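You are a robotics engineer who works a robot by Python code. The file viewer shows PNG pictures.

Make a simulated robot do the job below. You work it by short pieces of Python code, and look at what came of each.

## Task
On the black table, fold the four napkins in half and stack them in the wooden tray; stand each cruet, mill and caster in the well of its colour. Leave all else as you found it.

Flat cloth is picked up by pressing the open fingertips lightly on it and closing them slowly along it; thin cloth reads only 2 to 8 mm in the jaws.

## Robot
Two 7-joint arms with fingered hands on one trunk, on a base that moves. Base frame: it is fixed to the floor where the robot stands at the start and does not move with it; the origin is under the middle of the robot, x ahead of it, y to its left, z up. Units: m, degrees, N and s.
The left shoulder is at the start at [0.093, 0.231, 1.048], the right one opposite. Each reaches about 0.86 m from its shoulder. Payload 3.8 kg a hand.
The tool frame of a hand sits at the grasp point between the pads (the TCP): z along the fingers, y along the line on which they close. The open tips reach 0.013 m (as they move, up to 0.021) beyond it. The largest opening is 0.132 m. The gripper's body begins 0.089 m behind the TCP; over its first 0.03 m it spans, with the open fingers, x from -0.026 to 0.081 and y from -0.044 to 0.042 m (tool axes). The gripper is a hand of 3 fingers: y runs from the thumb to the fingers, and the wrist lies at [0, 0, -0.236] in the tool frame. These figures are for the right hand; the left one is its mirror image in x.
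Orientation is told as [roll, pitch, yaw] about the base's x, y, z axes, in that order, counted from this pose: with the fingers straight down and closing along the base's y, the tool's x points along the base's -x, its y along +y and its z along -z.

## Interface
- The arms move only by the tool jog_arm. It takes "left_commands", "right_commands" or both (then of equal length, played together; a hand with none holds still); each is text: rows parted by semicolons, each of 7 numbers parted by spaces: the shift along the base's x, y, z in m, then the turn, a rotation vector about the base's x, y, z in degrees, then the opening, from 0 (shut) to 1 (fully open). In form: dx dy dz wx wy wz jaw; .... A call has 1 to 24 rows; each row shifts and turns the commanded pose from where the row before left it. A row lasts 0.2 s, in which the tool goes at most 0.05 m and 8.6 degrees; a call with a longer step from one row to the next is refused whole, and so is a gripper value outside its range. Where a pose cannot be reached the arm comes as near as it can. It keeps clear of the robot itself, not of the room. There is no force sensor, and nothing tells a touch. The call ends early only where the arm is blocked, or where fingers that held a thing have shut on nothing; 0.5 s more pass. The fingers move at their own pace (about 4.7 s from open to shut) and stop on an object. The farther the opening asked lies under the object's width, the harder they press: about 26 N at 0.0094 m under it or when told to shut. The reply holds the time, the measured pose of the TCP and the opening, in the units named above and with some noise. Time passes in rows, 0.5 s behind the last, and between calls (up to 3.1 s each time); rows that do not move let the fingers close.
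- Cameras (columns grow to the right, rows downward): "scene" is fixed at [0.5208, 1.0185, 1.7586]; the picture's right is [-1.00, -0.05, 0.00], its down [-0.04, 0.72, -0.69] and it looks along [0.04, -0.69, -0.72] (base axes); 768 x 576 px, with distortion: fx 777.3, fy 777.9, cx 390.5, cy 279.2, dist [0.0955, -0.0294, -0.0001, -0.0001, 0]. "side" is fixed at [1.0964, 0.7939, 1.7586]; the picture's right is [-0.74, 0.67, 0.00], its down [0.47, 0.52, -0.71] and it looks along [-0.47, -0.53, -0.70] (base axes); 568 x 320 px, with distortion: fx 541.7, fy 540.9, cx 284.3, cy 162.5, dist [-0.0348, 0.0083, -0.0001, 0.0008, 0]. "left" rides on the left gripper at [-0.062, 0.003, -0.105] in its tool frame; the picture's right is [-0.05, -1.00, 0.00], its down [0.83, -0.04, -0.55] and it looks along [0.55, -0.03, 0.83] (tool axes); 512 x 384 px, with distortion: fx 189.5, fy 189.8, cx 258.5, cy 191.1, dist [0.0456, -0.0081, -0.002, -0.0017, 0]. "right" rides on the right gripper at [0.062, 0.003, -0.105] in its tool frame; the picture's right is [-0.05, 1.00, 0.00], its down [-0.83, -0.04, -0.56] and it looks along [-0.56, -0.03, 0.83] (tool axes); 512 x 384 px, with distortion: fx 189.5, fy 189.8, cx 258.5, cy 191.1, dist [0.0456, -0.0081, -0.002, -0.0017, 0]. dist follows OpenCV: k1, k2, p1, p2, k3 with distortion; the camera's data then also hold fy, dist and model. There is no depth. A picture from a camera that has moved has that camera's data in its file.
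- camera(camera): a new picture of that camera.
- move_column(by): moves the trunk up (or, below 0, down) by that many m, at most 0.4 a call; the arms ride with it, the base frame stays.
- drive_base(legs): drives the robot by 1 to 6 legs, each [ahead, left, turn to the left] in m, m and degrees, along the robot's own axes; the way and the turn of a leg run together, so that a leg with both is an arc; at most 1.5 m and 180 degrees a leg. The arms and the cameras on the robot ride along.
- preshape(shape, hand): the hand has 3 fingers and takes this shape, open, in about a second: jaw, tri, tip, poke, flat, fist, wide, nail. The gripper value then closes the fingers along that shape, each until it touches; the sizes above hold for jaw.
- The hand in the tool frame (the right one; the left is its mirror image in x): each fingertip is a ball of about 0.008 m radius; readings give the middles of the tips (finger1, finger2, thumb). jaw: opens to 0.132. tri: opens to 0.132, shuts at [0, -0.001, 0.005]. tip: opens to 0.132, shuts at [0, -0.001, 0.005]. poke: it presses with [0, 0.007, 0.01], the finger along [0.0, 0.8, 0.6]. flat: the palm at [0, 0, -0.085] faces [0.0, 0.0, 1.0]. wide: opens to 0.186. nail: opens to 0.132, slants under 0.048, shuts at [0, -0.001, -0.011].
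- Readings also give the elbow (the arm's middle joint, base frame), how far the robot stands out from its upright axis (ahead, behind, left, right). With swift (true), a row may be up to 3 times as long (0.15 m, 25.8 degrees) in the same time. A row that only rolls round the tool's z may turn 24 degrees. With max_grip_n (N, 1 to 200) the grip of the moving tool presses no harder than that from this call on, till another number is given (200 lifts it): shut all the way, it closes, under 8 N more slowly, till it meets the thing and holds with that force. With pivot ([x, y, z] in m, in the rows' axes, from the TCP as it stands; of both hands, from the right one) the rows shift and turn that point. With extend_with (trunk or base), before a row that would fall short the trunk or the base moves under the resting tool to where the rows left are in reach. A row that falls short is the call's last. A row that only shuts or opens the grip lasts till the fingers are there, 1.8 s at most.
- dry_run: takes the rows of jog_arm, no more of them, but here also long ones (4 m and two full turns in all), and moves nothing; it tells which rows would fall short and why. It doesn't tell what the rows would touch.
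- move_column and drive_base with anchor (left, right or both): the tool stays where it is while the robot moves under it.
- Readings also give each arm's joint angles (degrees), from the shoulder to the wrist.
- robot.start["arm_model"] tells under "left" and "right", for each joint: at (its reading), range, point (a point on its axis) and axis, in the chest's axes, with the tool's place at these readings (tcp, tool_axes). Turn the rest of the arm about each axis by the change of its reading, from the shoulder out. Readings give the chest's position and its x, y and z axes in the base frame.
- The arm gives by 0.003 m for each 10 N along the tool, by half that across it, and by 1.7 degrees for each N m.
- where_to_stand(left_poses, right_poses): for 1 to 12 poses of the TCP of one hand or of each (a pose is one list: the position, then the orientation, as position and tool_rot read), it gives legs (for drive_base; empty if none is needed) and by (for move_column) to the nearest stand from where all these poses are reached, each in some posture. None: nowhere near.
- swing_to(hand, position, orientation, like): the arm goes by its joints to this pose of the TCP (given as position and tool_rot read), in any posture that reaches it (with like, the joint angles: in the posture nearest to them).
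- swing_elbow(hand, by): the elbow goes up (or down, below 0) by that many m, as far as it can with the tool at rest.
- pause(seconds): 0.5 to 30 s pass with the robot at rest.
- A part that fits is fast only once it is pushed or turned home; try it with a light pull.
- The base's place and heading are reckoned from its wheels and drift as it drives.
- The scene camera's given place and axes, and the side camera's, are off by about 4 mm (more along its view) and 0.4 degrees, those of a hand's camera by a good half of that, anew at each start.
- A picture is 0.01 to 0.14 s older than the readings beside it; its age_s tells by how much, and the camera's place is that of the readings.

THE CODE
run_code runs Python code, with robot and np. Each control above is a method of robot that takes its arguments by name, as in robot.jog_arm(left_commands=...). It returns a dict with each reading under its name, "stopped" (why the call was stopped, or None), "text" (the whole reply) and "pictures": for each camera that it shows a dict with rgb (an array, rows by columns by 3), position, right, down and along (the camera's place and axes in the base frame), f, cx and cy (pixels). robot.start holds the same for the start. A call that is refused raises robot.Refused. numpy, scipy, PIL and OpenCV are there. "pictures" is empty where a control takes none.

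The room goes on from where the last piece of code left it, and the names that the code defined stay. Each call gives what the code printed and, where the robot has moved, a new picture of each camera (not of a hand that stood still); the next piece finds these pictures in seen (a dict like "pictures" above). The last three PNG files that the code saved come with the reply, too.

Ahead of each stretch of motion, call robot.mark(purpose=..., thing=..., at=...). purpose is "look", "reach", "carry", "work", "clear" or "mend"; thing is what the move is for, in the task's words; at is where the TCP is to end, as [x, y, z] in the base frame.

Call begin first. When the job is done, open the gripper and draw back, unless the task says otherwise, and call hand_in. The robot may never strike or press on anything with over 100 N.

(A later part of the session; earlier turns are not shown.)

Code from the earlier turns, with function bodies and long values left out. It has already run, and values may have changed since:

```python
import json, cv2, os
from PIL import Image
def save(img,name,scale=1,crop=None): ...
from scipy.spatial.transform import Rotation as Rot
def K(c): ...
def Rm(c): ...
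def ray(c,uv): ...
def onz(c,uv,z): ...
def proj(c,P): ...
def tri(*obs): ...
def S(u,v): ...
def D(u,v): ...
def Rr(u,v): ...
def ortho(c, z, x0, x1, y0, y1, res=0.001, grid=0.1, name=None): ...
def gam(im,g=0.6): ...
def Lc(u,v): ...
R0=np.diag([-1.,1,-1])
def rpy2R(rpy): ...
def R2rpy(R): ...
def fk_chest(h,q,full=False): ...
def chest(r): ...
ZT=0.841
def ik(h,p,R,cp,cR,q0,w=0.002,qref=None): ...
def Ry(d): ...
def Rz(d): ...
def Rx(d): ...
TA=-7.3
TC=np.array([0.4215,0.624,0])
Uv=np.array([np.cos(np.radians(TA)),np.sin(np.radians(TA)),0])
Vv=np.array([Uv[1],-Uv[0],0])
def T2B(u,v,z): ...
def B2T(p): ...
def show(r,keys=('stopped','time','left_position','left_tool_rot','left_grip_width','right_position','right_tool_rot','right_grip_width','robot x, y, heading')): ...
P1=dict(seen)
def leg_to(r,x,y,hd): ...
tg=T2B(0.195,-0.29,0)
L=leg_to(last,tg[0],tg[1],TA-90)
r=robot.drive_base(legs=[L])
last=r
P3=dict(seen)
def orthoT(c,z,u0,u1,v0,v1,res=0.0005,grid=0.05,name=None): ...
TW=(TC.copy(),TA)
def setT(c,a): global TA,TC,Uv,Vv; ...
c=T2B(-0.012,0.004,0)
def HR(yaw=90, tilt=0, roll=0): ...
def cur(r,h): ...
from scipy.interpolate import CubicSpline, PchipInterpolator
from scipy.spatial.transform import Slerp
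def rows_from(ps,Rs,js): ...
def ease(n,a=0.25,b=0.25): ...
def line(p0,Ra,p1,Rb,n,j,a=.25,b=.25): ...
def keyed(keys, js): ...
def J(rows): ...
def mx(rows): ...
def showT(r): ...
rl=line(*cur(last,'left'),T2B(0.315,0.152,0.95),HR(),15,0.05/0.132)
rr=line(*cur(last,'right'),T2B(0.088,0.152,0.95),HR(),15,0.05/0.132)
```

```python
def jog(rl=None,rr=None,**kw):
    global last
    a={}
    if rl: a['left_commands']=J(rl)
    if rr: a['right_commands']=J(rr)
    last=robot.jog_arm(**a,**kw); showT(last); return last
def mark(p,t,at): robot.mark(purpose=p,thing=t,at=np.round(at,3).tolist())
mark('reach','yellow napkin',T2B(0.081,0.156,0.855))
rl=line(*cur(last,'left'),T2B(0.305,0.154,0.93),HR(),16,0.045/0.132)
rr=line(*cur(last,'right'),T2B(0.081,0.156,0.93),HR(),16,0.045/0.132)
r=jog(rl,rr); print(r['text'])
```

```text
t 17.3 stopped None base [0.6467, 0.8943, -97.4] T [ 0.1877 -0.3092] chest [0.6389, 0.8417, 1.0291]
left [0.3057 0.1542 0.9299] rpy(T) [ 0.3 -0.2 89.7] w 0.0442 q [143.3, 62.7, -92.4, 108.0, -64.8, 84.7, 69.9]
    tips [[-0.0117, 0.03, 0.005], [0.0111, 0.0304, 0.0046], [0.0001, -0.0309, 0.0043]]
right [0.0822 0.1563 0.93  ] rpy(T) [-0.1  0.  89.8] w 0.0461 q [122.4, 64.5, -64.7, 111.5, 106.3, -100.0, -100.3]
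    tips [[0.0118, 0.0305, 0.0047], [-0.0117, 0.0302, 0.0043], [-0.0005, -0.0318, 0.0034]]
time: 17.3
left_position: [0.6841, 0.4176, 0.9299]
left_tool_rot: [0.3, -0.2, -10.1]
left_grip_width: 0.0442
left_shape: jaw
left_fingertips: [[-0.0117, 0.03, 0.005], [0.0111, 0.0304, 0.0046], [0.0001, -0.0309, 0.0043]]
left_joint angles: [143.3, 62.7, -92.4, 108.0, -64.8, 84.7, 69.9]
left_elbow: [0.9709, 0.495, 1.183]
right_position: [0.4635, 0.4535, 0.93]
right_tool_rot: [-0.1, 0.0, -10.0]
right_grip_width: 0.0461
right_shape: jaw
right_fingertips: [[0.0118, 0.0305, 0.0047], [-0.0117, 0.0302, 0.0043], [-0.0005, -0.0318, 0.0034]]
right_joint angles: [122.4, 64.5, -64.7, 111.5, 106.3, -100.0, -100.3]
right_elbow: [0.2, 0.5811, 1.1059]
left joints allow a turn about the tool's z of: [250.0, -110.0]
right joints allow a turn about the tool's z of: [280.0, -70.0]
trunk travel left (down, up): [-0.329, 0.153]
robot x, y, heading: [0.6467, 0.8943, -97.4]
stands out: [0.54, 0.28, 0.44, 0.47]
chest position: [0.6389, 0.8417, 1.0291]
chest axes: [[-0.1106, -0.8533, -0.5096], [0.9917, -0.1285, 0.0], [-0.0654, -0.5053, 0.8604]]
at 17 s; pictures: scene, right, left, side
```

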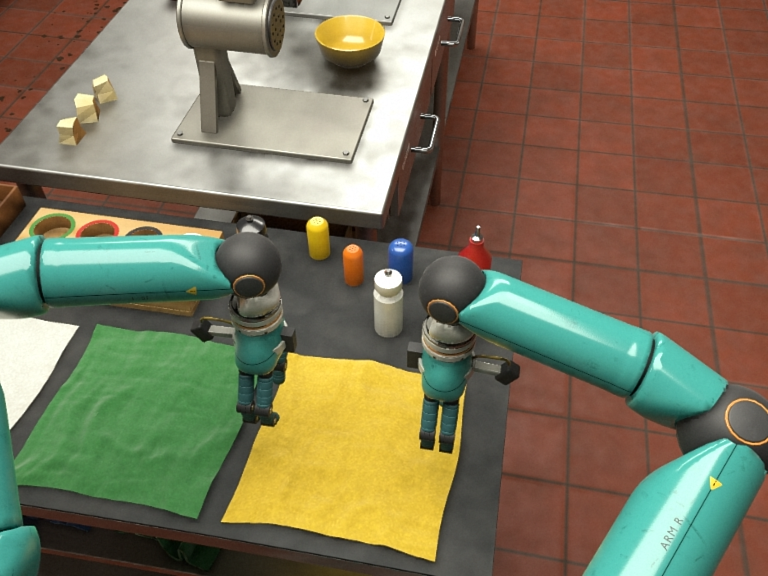

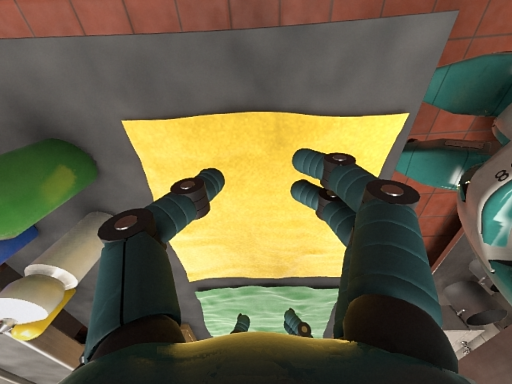

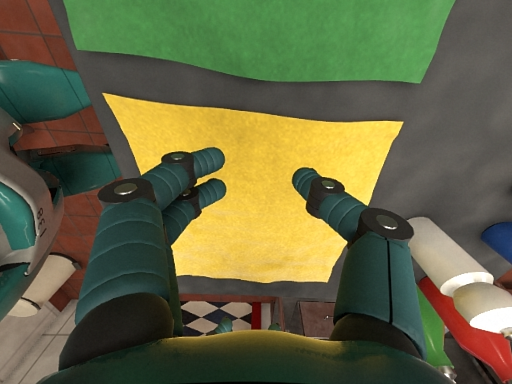

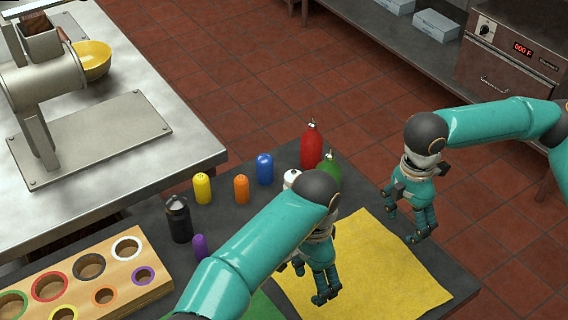

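```python
P4=dict(seen); r4=last
from scipy.ndimage import map_coordinates
def corner(c,uv,score,rad=12,rin=2.5):
    # subpixel corner of a colour patch: two lines fitted to the half-level contour
    sc_=score(c['rgb'].astype(float)); u,v=int(round(uv[0])),int(round(uv[1])); z=8; m=rad+4
    yy,xx=np.mgrid[-m*z:m*z+1,-m*z:m*z+1]/z
    pa=map_coordinates(sc_,[yy+v,xx+u],order=1,mode='nearest')
    inn=np.hypot(xx,yy)<rad; th=(np.percentile(pa[inn],95)+np.percentile(pa[inn],30))/2
    cs,_=cv2.findContours((pa>th).astype('u1'),cv2.RETR_LIST,cv2.CHAIN_APPROX_NONE)
    cs=[k[:,0]/z-m+np.array([u,v]) for k in cs if len(k)>40]
    k=min(cs,key=lambda k:np.linalg.norm(k-uv,axis=1).min()); p=np.array(uv,float)
    for it in range(3):
        d=np.linalg.norm(k-p,axis=1); i=d.argmin(); kk=np.roll(k,-i,0); dd=np.roll(d,-i); L=[]
        for sg in(1,-1):
            a=kk[::sg];b=dd[::sg]; e=np.argmax(b>rad); a=a[:e][b[:e]>rin]
            mu=a.mean(0); n=np.linalg.svd(a-mu)[2][1]; L.append((n,n@mu))
        p=np.linalg.solve([L[0][0],L[1][0]],[L[0][1],L[1][1]])
    return p
yel=lambda I:I[...,0]+I[...,1]-1.0*I[...,2]
G={'scene':(P1['scene'],{'nr':(435,560),'nl':(222,521),'fl':(288,353),'fr':(467,382)}),
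'right':(P4['right'],{'nr':(409,113),'fr':(122,121),'fl':(188,281)}),
'left':(P4['left'],{'nl':(103,93),'fl':(404,122),'fr':(327,282)})}
CO={}
for n,(c,g) in G.items():
    CO[n]={k:corner(c,uv,yel) for k,uv in g.items()}
    Q={k:B2T(onz(c,uv,0.843)) for k,uv in CO[n].items()}
    print(n,{k:v.round(1) for k,v in CO[n].items()}); print('  ',Q)
    for a,b in(('nr','fr'),('nl','fl'),('fl','fr')):
        if a in Q and b in Q: print('   ',a,b,np.linalg.norm(Q[a]-Q[b]).round(4))
for k in('fl','fr'):
    p,e=tri((P4['left'],CO['left'][k]),(P4['right'],CO['right'][k])); print(k,B2T(p),e)
def overlay(c,r,h,name,z=2.5):
    p,R=cur(r,h); im=cv2.resize(c['rgb'],None,fx=z,fy=z,interpolation=cv2.INTER_CUBIC)
    for t in r[h+'_fingertips']:
        P=p+R@np.array(t); d=np.linalg.norm(P-c['position'])
        dirs=np.linalg.svd((P-c['position'])[None])[2][1:]
        ring=[P+0.008*(np.cos(a)*dirs[0]+np.sin(a)*dirs[1]) for a in np.linspace(0,6.28,24)]
        cv2.polylines(im,[np.round((proj(c,ring)+.5)*z-.5).astype(int)],True,(255,0,0),1)
    Image.fromarray(im).save(name)
overlay(P4['right'],r4,'right','a.png');overlay(P4['left'],r4,'left','b.png')
a=orthoT(P4['right'],0.843,0.0,0.4,-0.02,0.35,res=0.0006);b=orthoT(P4['left'],0.843,0.0,0.4,-0.02,0.35,res=0.0006)
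save(np.hstack([b,a]),'c.png')
```

```text
scene {'nr': array([434.4, 561.4]), 'nl': array([220.4, 521.4]), 'fl': array([287.6, 351.5]), 'fr': array([466.5, 381.2])}
   {'nr': array([0.0819, 0.002 , 0.843 ]), 'nl': array([ 0.3514, -0.0061,  0.843 ]), 'fl': array([0.3542, 0.2681, 0.843 ]), 'fr': array([0.0846, 0.2732, 0.843 ])}
    nr fr 0.2712
    nl fl 0.2742
    fl fr 0.2697
right {'nr': array([409.3, 112.3]), 'fr': array([120.8, 120.4]), 'fl': array([188.5, 281.6])}
   {'nr': array([0.0676, 0.0143, 0.843 ]), 'fr': array([0.0601, 0.2869, 0.843 ]), 'fl': array([0.3317, 0.293 , 0.843 ])}
    nr fr 0.2727
    fl fr 0.2717
left {'nl': array([101.7,  92.2]), 'fl': array([403.2, 121.4]), 'fr': array([327.1, 281.6])}
   {'nl': array([0.3365, 0.014 , 0.843 ]), 'fl': array([0.326 , 0.2899, 0.843 ]), 'fr': array([0.0585, 0.2841, 0.843 ])}
    nl fl 0.2761
    fl fr 0.2676
fl [0.3264 0.2896 0.8455] 0.0012477798544864
fr [0.0596 0.2846 0.8444] 0.001154701558767686
at 17 s; pictures: a.png, b.png, c.png
```

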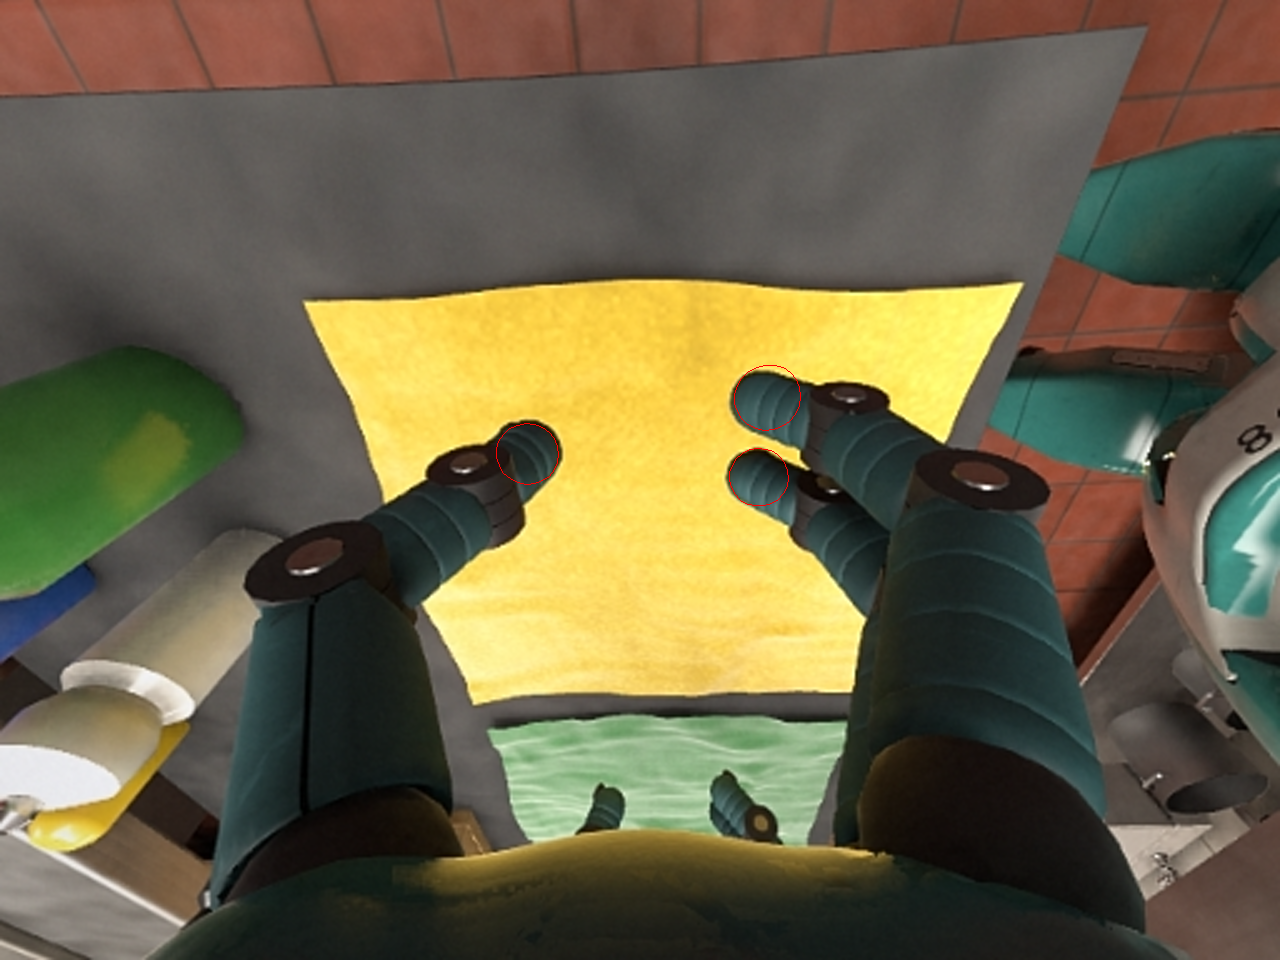

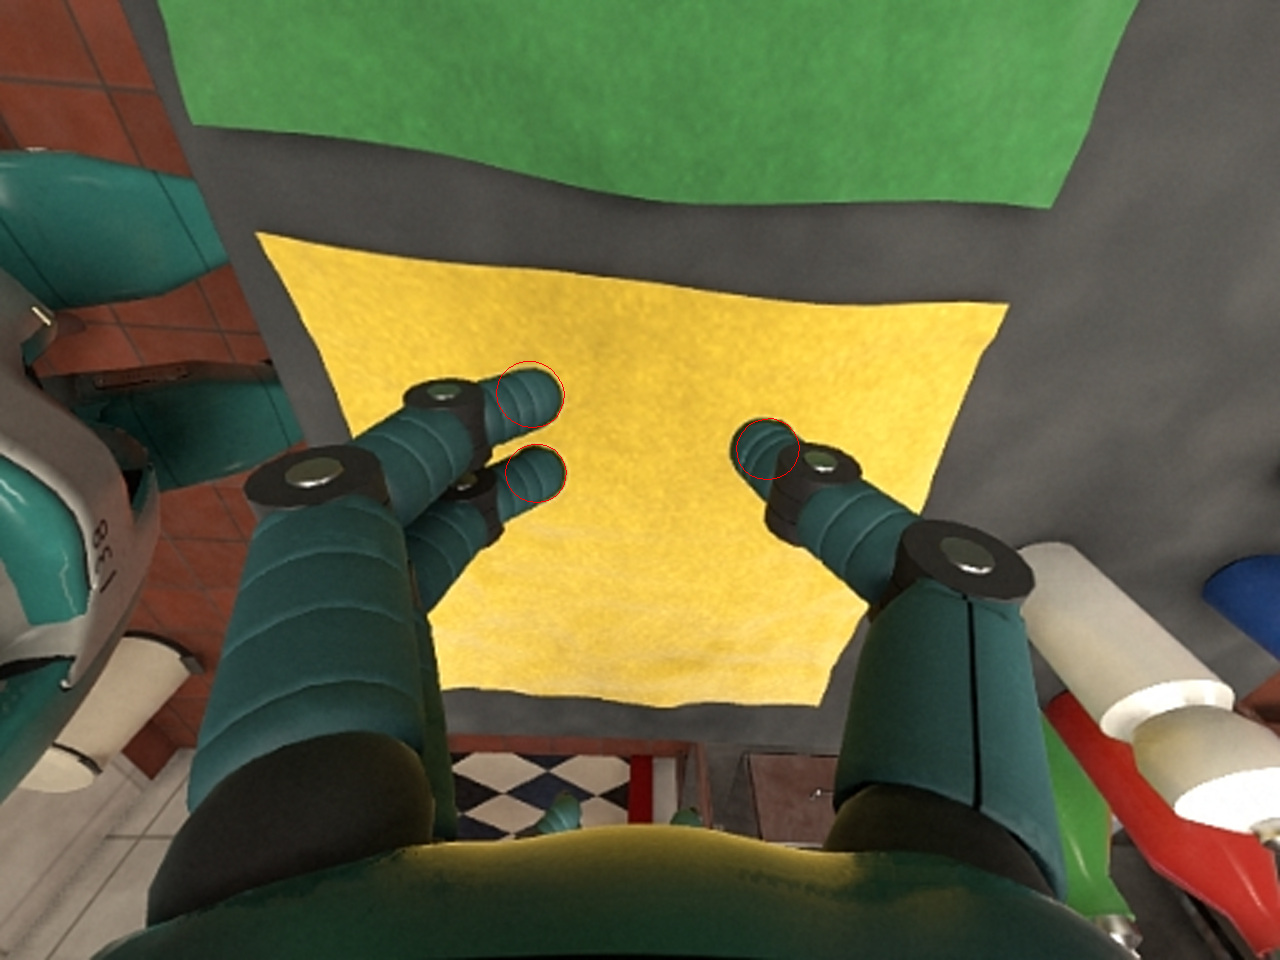

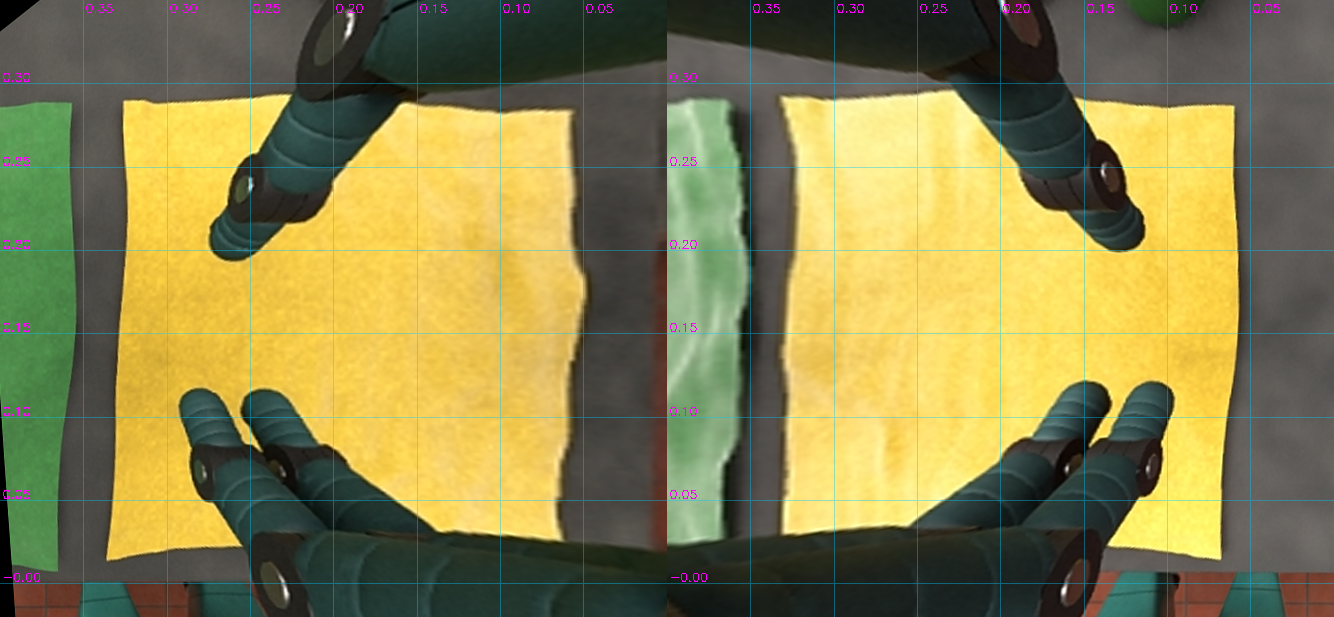

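```python
W0=0.045/0.132
rl=line(*cur(last,'left'),T2B(0.302,0.152,0.8535),HR(),7,W0,a=.2,b=.7)
rr=line(*cur(last,'right'),T2B(0.086,0.1506,0.8535),HR(),7,W0,a=.2,b=.7)
r=jog(rl,rr)
```

```text
t 19.0 stopped None base [0.6467, 0.8943, -97.4] T [ 0.1877 -0.3092] chest [0.6391, 0.8424, 1.0295]
left [0.3022 0.1522 0.8573] rpy(T) [-0.3  0.  90.1] w 0.0446 q [137.5, 61.1, -96.6, 112.5, -72.5, 76.1, 73.9]
    tips [[-0.0117, 0.03, 0.005], [0.0111, 0.0304, 0.0046], [0.0001, -0.0309, 0.0043]]
right [0.0857 0.1503 0.8533] rpy(T) [-0.1  0.1 90.4] w 0.0461 q [115.2, 63.8, -69.1, 116.6, 98.2, -92.6, -98.6]
    tips [[0.0118, 0.0305, 0.0047], [-0.0117, 0.0302, 0.0043], [-0.0005, -0.0318, 0.0034]]
at 19 s; pictures: scene, right, left, side
```

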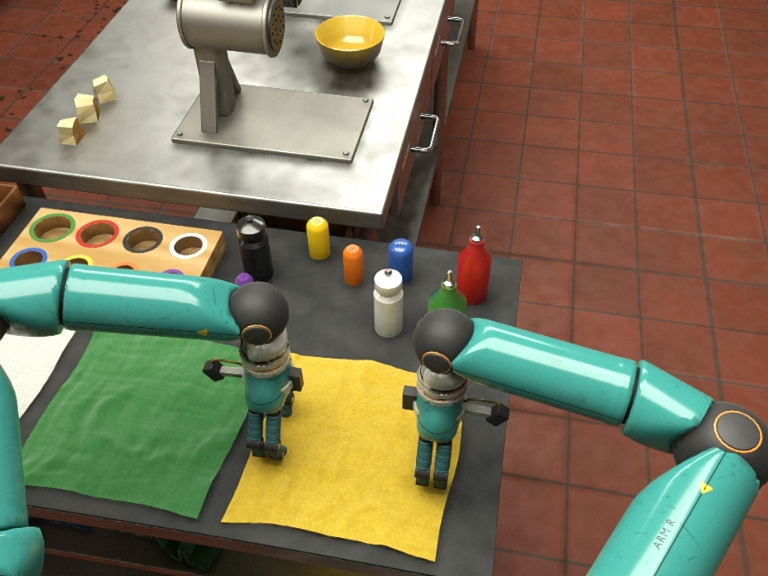

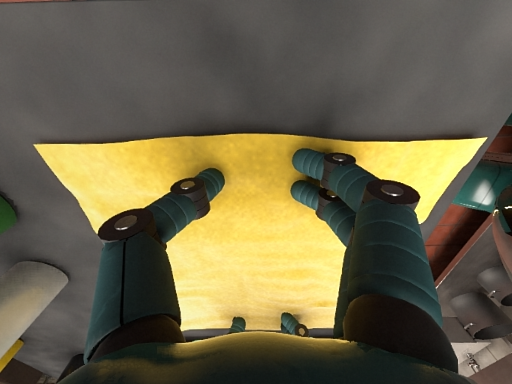

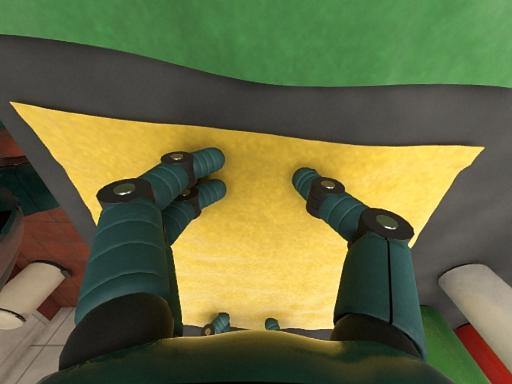

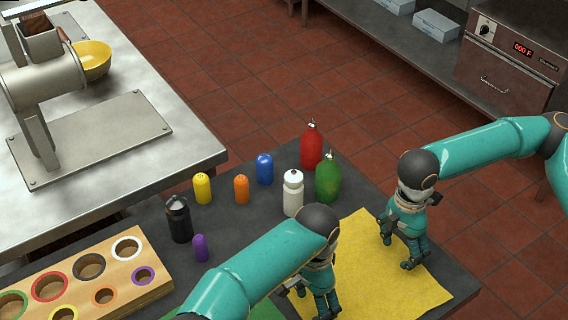

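```python
P5=dict(seen); r5=last
for h,g,Lr in(('right',{'nr':(487,137),'fr':(33,143)},0.2712),('left',{'nl':(9,101),'fl':(485,147)},0.2742)):
    c=P5[h]; cs={k:corner(c,uv,yel,rad=7,rin=2) for k,uv in g.items()}
    Q=[onz(c,uv,0.843) for uv in cs.values()]; Lm=np.linalg.norm(Q[0]-Q[1]); H=c['position'][2]-0.843
    print(h,cs,[B2T(q) for q in Q],Lm,'cloth z',c['position'][2]-H*Lr/Lm, 'cam',B2T(c['position']))
    for k in cs: 
        p,e=tri((c,cs[k]),(P4[h],CO[h][k])); print(k,B2T(p),e)
rr_=robot.camera(camera='left'); print(rr_.keys()); print(rr_['text'])
save(P5['right']['rgb'],'a.png',5,(150,110,380,250));save(P5['left']['rgb'],'b.png',5,(150,110,380,250))
```

```text
right {'nr': array([487.7729, 136.3835]), 'fr': array([ 32.7539, 144.0278])} [array([0.0676, 0.0133, 0.843 ]), array([0.0604, 0.2858, 0.843 ])] 0.27250001335928536 cloth z 0.843551968947873 cam [0.0232 0.1476 0.9587]
nr [0.067  0.0157 0.845 ] 0.00013907595325303616
fr [0.0608 0.2884 0.8408] 0.0002793441245352733
left {'nl': array([  8.0944, 100.9635]), 'fl': array([485.1065, 146.6441])} [array([0.3362, 0.0138, 0.843 ]), array([0.3251, 0.2934, 0.843 ])] 0.27975023093258444 cloth z 0.8453470662280989 cam [0.3635 0.1476 0.9613]
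nl [0.3364 0.0144 0.8435] 0.00014048747424178987
fl [0.3274 0.2848 0.85  ] 6.363740571219275e-05
dict_keys(['stopped', 'text', 'taken', 'pictures'])
taken
at 19 s; pictures: a.png, b.png
```

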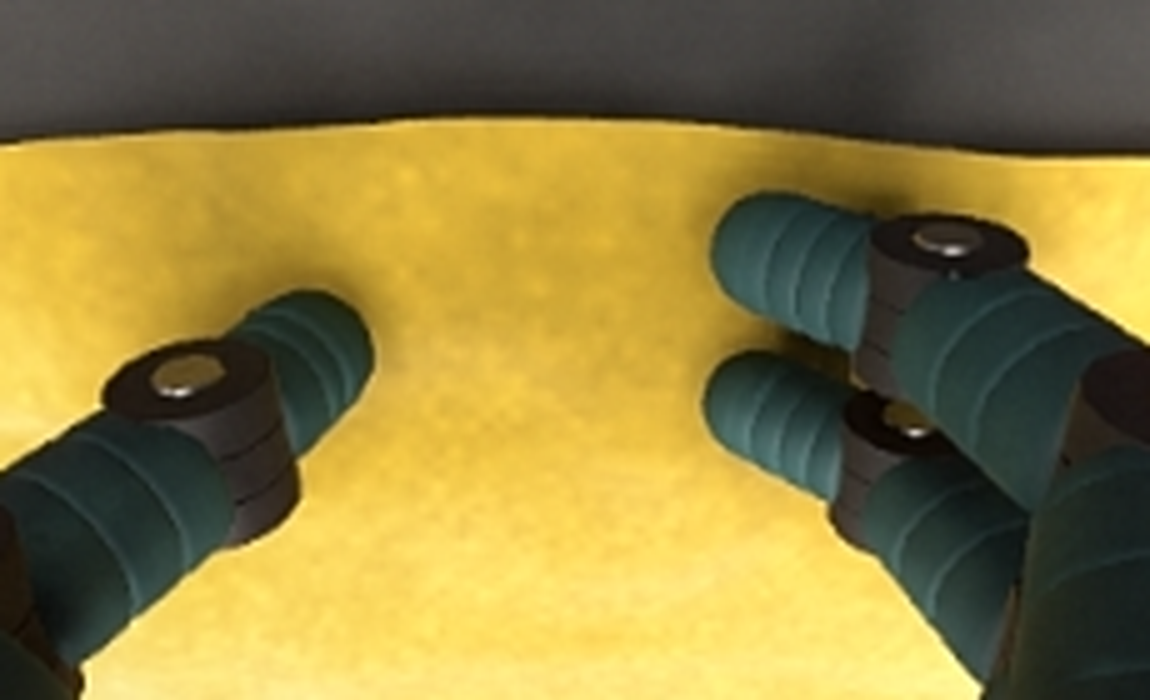

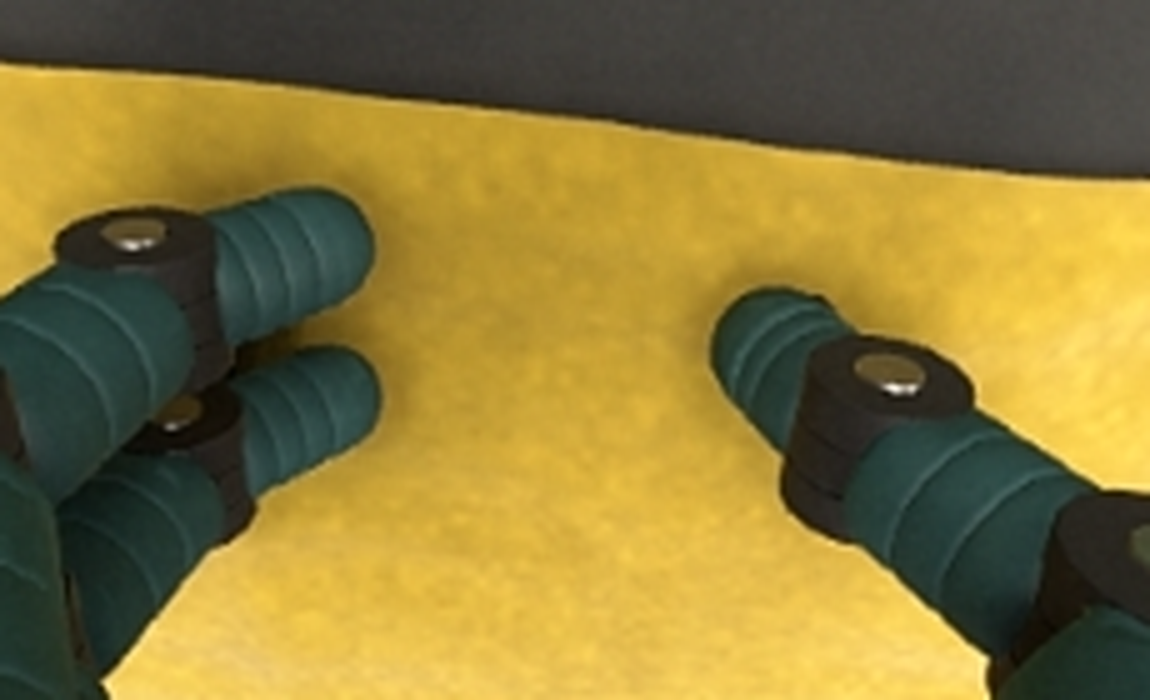

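```python
mark('work','yellow napkin',T2B(0.086,0.1506,0.85))
Z=lambda j,dz=0:'0 0 %.5f 0 0 0 %.4f'%(dz,j)
r=jog([Z(W0)],[Z(W0,-0.003)])
```

```text
t 19.4 stopped None base [0.6467, 0.8942, -97.4] T [ 0.1877 -0.3091] chest [0.6391, 0.8425, 1.0295]
left [0.3021 0.1523 0.8573] rpy(T) [-0.3 -0.1 90. ] w 0.0446 q [137.5, 61.1, -96.6, 112.5, -72.5, 76.1, 73.9]
    tips [[-0.0117, 0.03, 0.005], [0.0111, 0.0304, 0.0046], [0.0001, -0.0309, 0.0043]]
right [0.0857 0.15   0.8522] rpy(T) [-0.1  0.  90.3] w 0.0463 q [115.0, 63.8, -69.1, 116.7, 98.1, -92.4, -98.5]
    tips [[0.0118, 0.0305, 0.0047], [-0.0117, 0.0302, 0.0043], [-0.0005, -0.0318, 0.0034]]
at 19 s; pictures: scene, side
```

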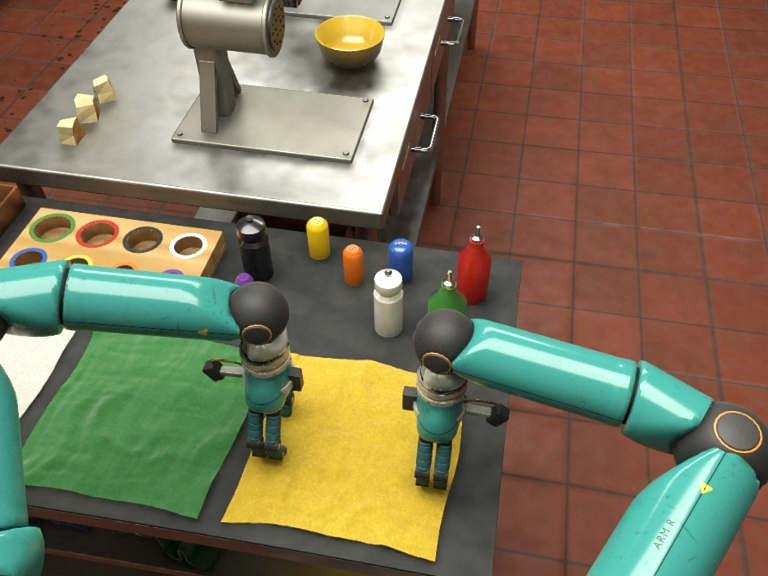

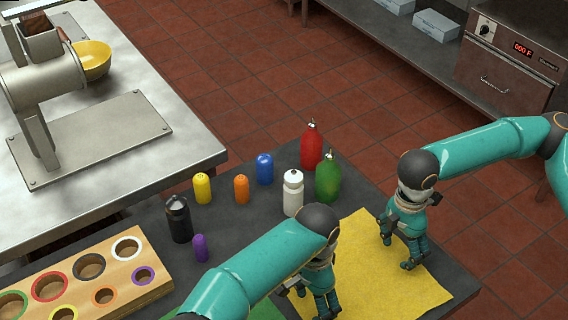

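```python
js=[w/0.132 for w in (0.041,0.037,0.033,0.029,0.025,0.021,0.017,0.013,0,0,0)]
rl=[Z(j,0.0008 if i==0 else 0) for i,j in enumerate(js)]
rr=[Z(j,-0.0008 if i==0 else 0) for i,j in enumerate(js)]
r=jog(rl,rr); print(r['text'][:300])
def pics(*names):
    return {n:robot.camera(camera=n)['pictures'][n] for n in names}
P=pics('left','right')
save(P['left']['rgb'],'a.png',2.5);save(P['right']['rgb'],'b.png',2.5)
```

```text
t 24.2 stopped None base [0.6467, 0.8943, -97.4] T [ 0.1877 -0.3092] chest [0.639, 0.8422, 1.0294]
left [0.302  0.1513 0.8553] rpy(T) [-0.2  0.  90. ] w 0.0 q [137.3, 61.1, -96.6, 112.8, -72.7, 75.9, 74.0]
    tips [[-0.0121, 0.0022, 0.0034], [0.0122, 0.0008, 0.0034], [-0.0002, -0.0012, 0.0016]]
right [0.086  0.1501 0.8502] rpy(T) [-0.1  0.  90.4] w 0.0 q [114.8, 63.8, -69.2, 116.8, 97.9, -92.3, -98.5]
    tips [[0.0118, -0.0007, 0.001], [-0.0114, 0.0018, 0.0032], [-0.0003, 0.0036, -0.0009]]
time: 24.2
left_position: [0.6809, 0.4211, 0.8553]
left_tool_rot: [-0.2, 0.0, -9.8]
left_grip_width: 0.0
left_shape: jaw
left_fingertips: [[-0.0121, 0.0022, 0.0034], [0.0122, 0.0008, 0.0034], [-0.0002, -0.0012, 0.0016]]
left_joint angles: [137.3, 61.1, -96.6, 112.8, -72.7, 75.9, 74.0]
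left_elbow: [0
at 24 s; pictures: scene, right, left, side, a.png, b.png
```

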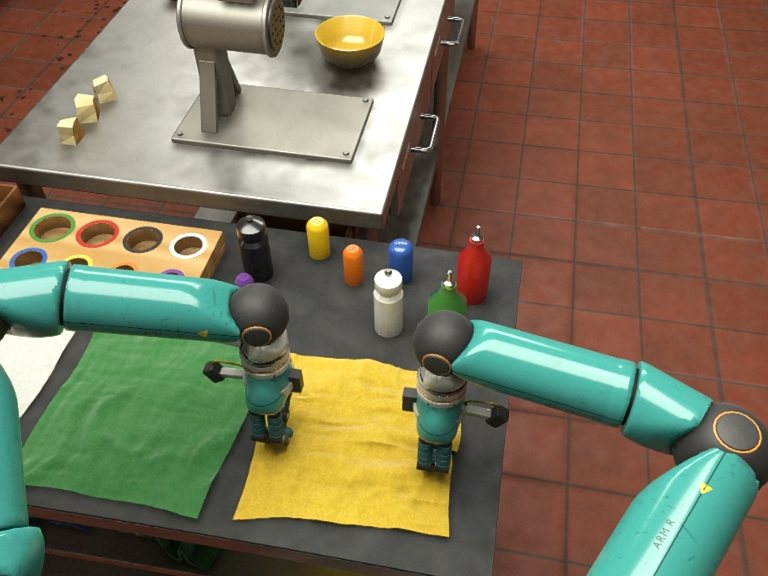

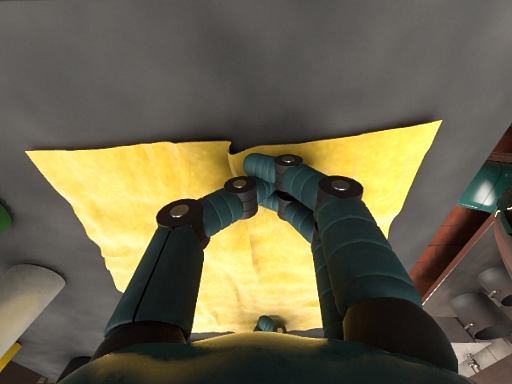

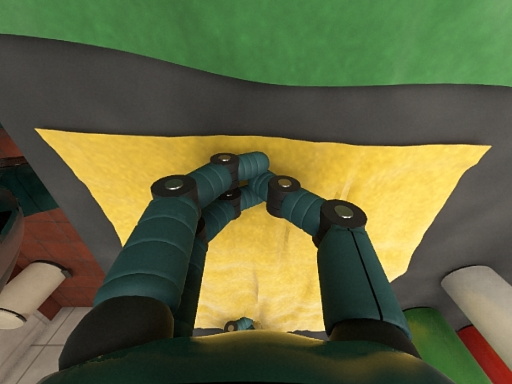

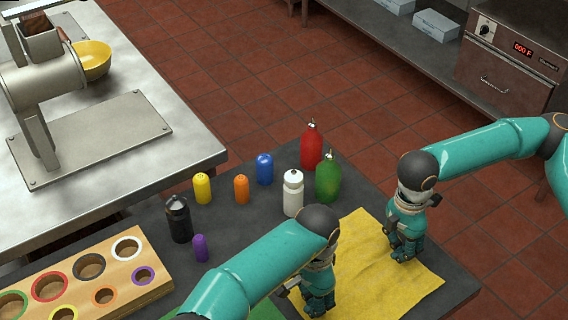

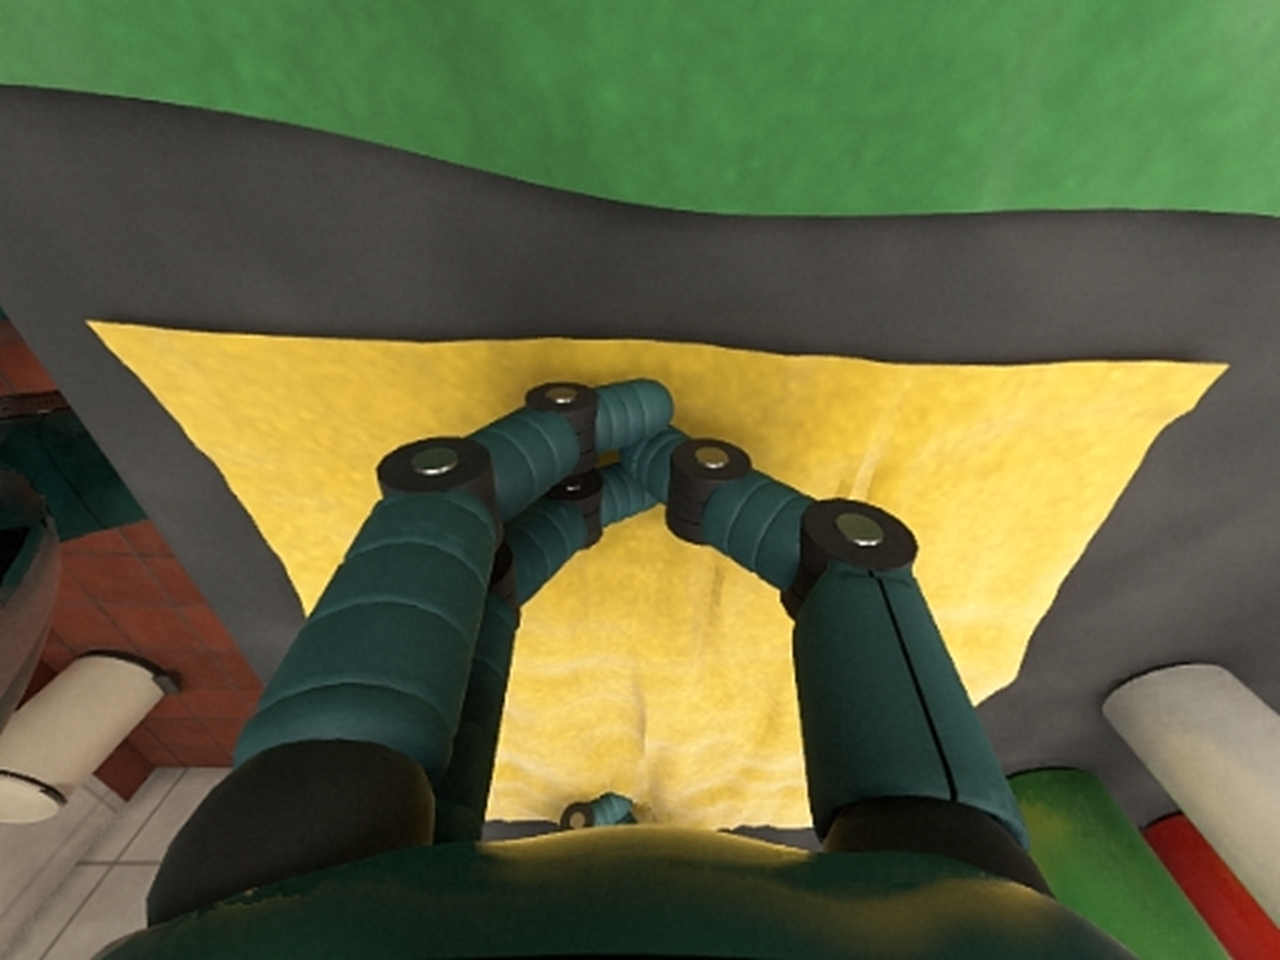

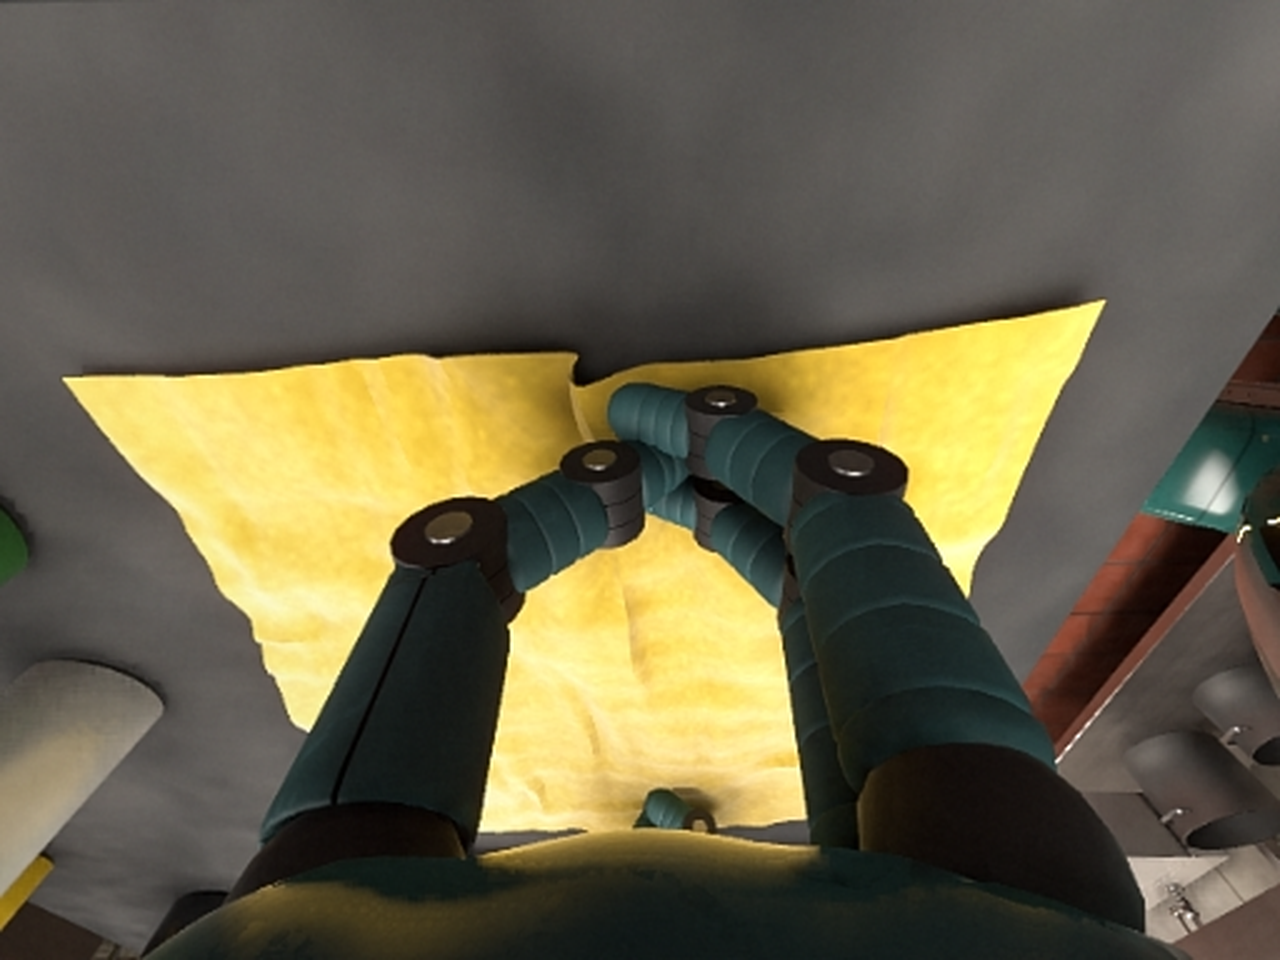

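```python
P6=dict(seen); r6=last
a=orthoT(P6['right'],0.844,0.0,0.4,-0.02,0.35,res=0.0006);b=orthoT(P6['left'],0.845,0.0,0.4,-0.02,0.35,res=0.0006)
save(np.hstack([b,a]),'a.png')
class W:
    def __enter__(s): s.o=(TC.copy(),TA); setT(*TW)
    def __exit__(s,*a): setT(*s.o)
with W():
    a=orthoT(P1['scene'],0.844,0.0,0.4,-0.02,0.35,res=0.0006);b=orthoT(P6['scene'],0.844,0.0,0.4,-0.02,0.35,res=0.0006)
save(np.hstack([a,b]),'b.png')
save(P6['side']['rgb'],'c.png',6,(270,190,470,320))
```

```text
at 24 s; pictures: a.png, b.png, c.png
```

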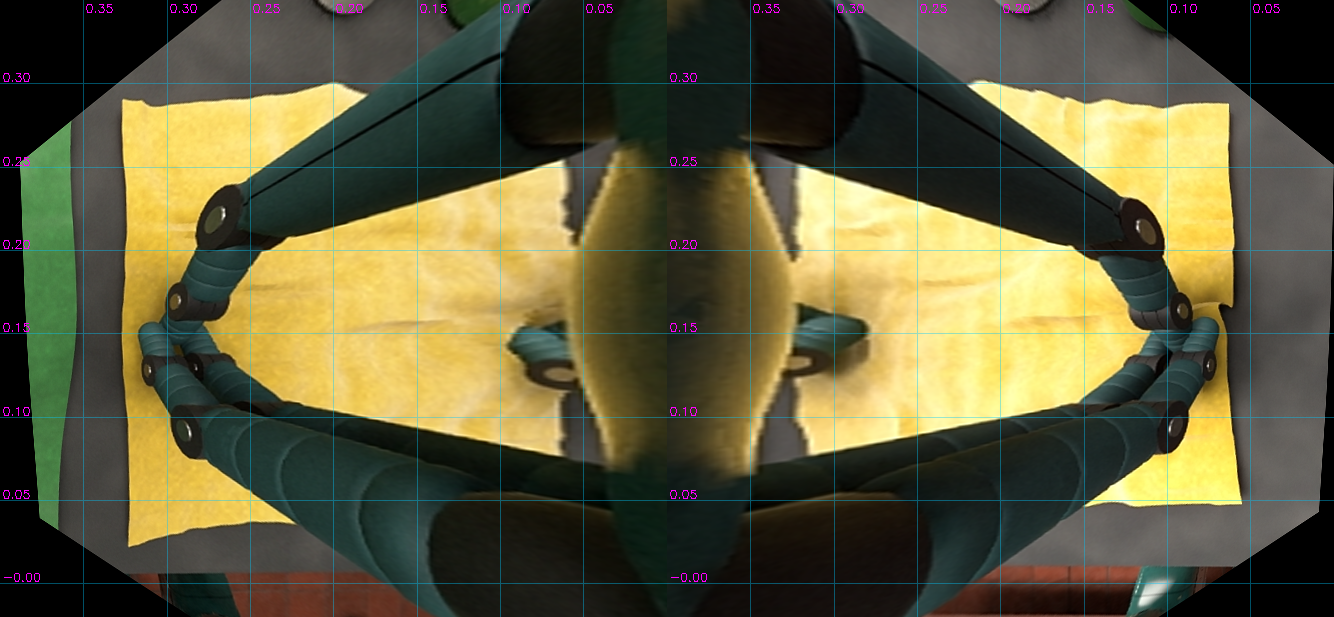

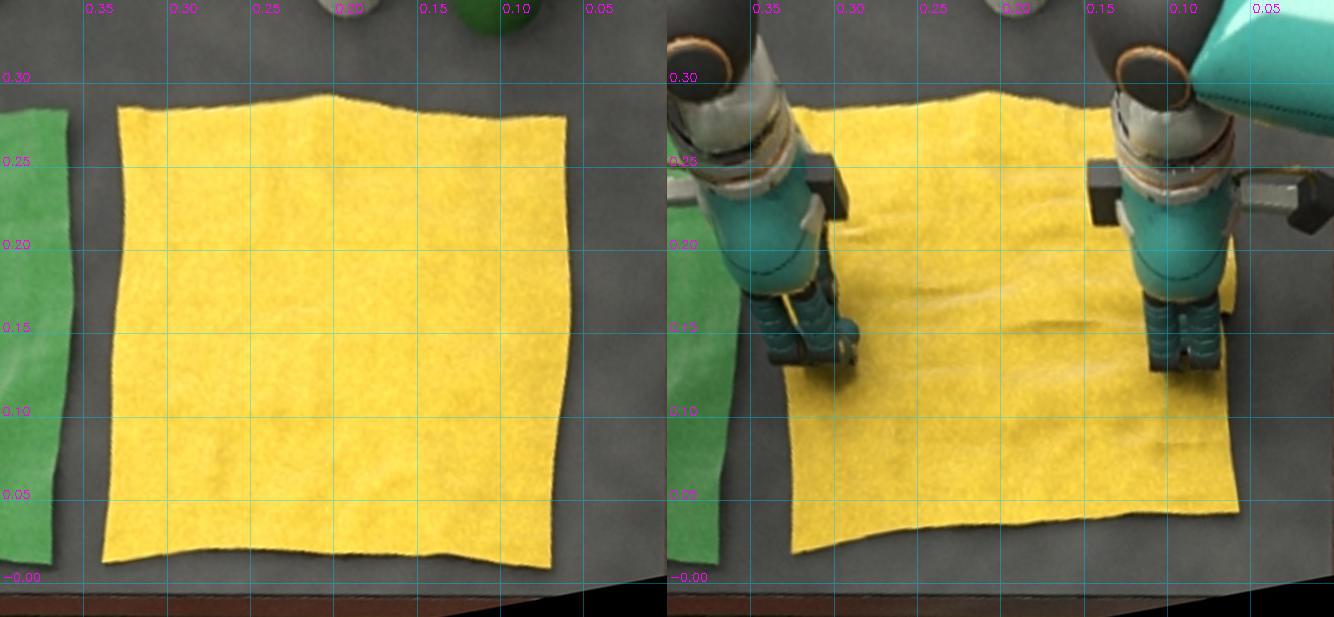

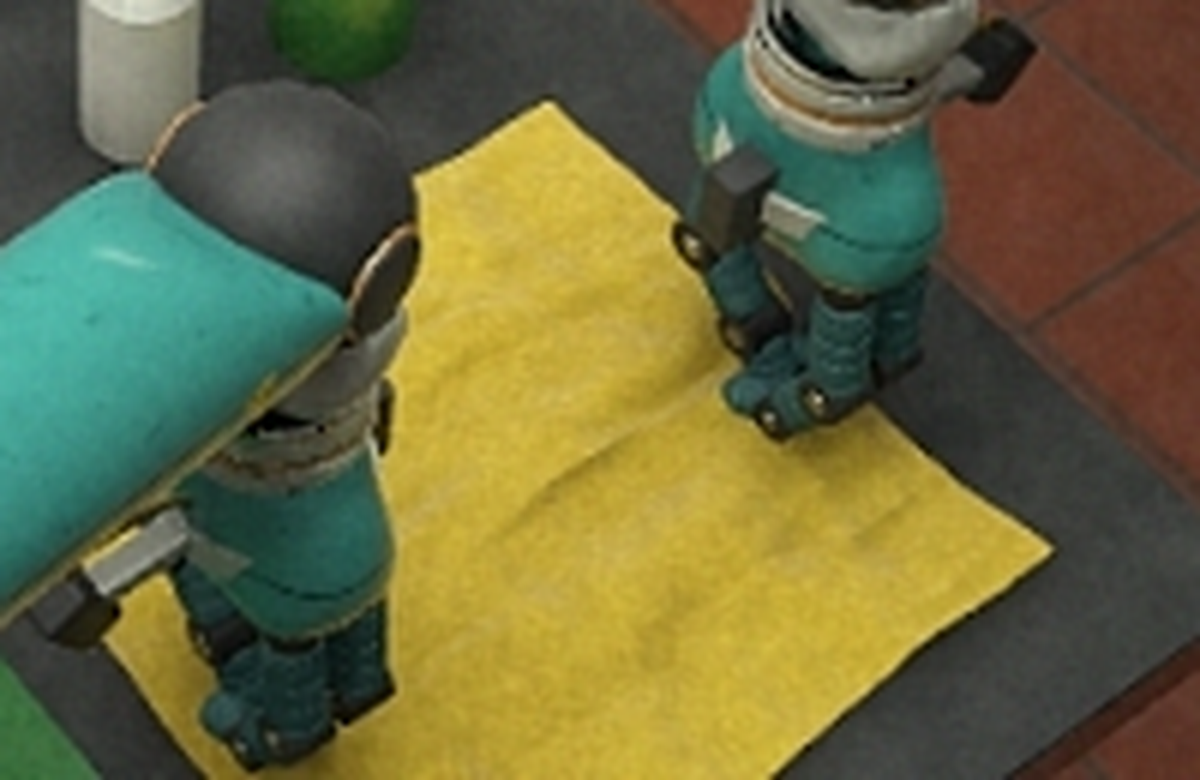

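```python
mark('work','yellow napkin',T2B(0.086,0.1506,0.875))
rows=[Z(0,d) for d in (0.004,0.007,0.008,0.006)]
r=jog(rows,rows)
P=pics('left','right')
save(P['left']['rgb'],'a.png',2.5);save(P['right']['rgb'],'b.png',2.5)
```

```text
t 25.5 stopped None base [0.6467, 0.8943, -97.4] T [ 0.1877 -0.3092] chest [0.6389, 0.8416, 1.0297]
left [0.3022 0.1521 0.8795] rpy(T) [-0.3 -0.1 90.1] w 0.0 q [139.2, 61.8, -95.0, 111.8, -70.2, 78.6, 73.1]
    tips [[-0.0114, 0.0048, 0.0042], [0.0121, 0.0019, 0.0032], [0.0004, -0.0046, 0.0018]]
right [0.0857 0.1506 0.8746] rpy(T) [ 0.   0.  90.3] w 0.0 q [117.0, 64.0, -67.5, 115.8, 100.7, -94.7, -98.7]
    tips [[0.0128, -0.001, 0.0019], [-0.0114, 0.0018, 0.0032], [0.0, 0.0028, -0.0003]]
at 25 s; pictures: scene, right, left, side, a.png, b.png
```

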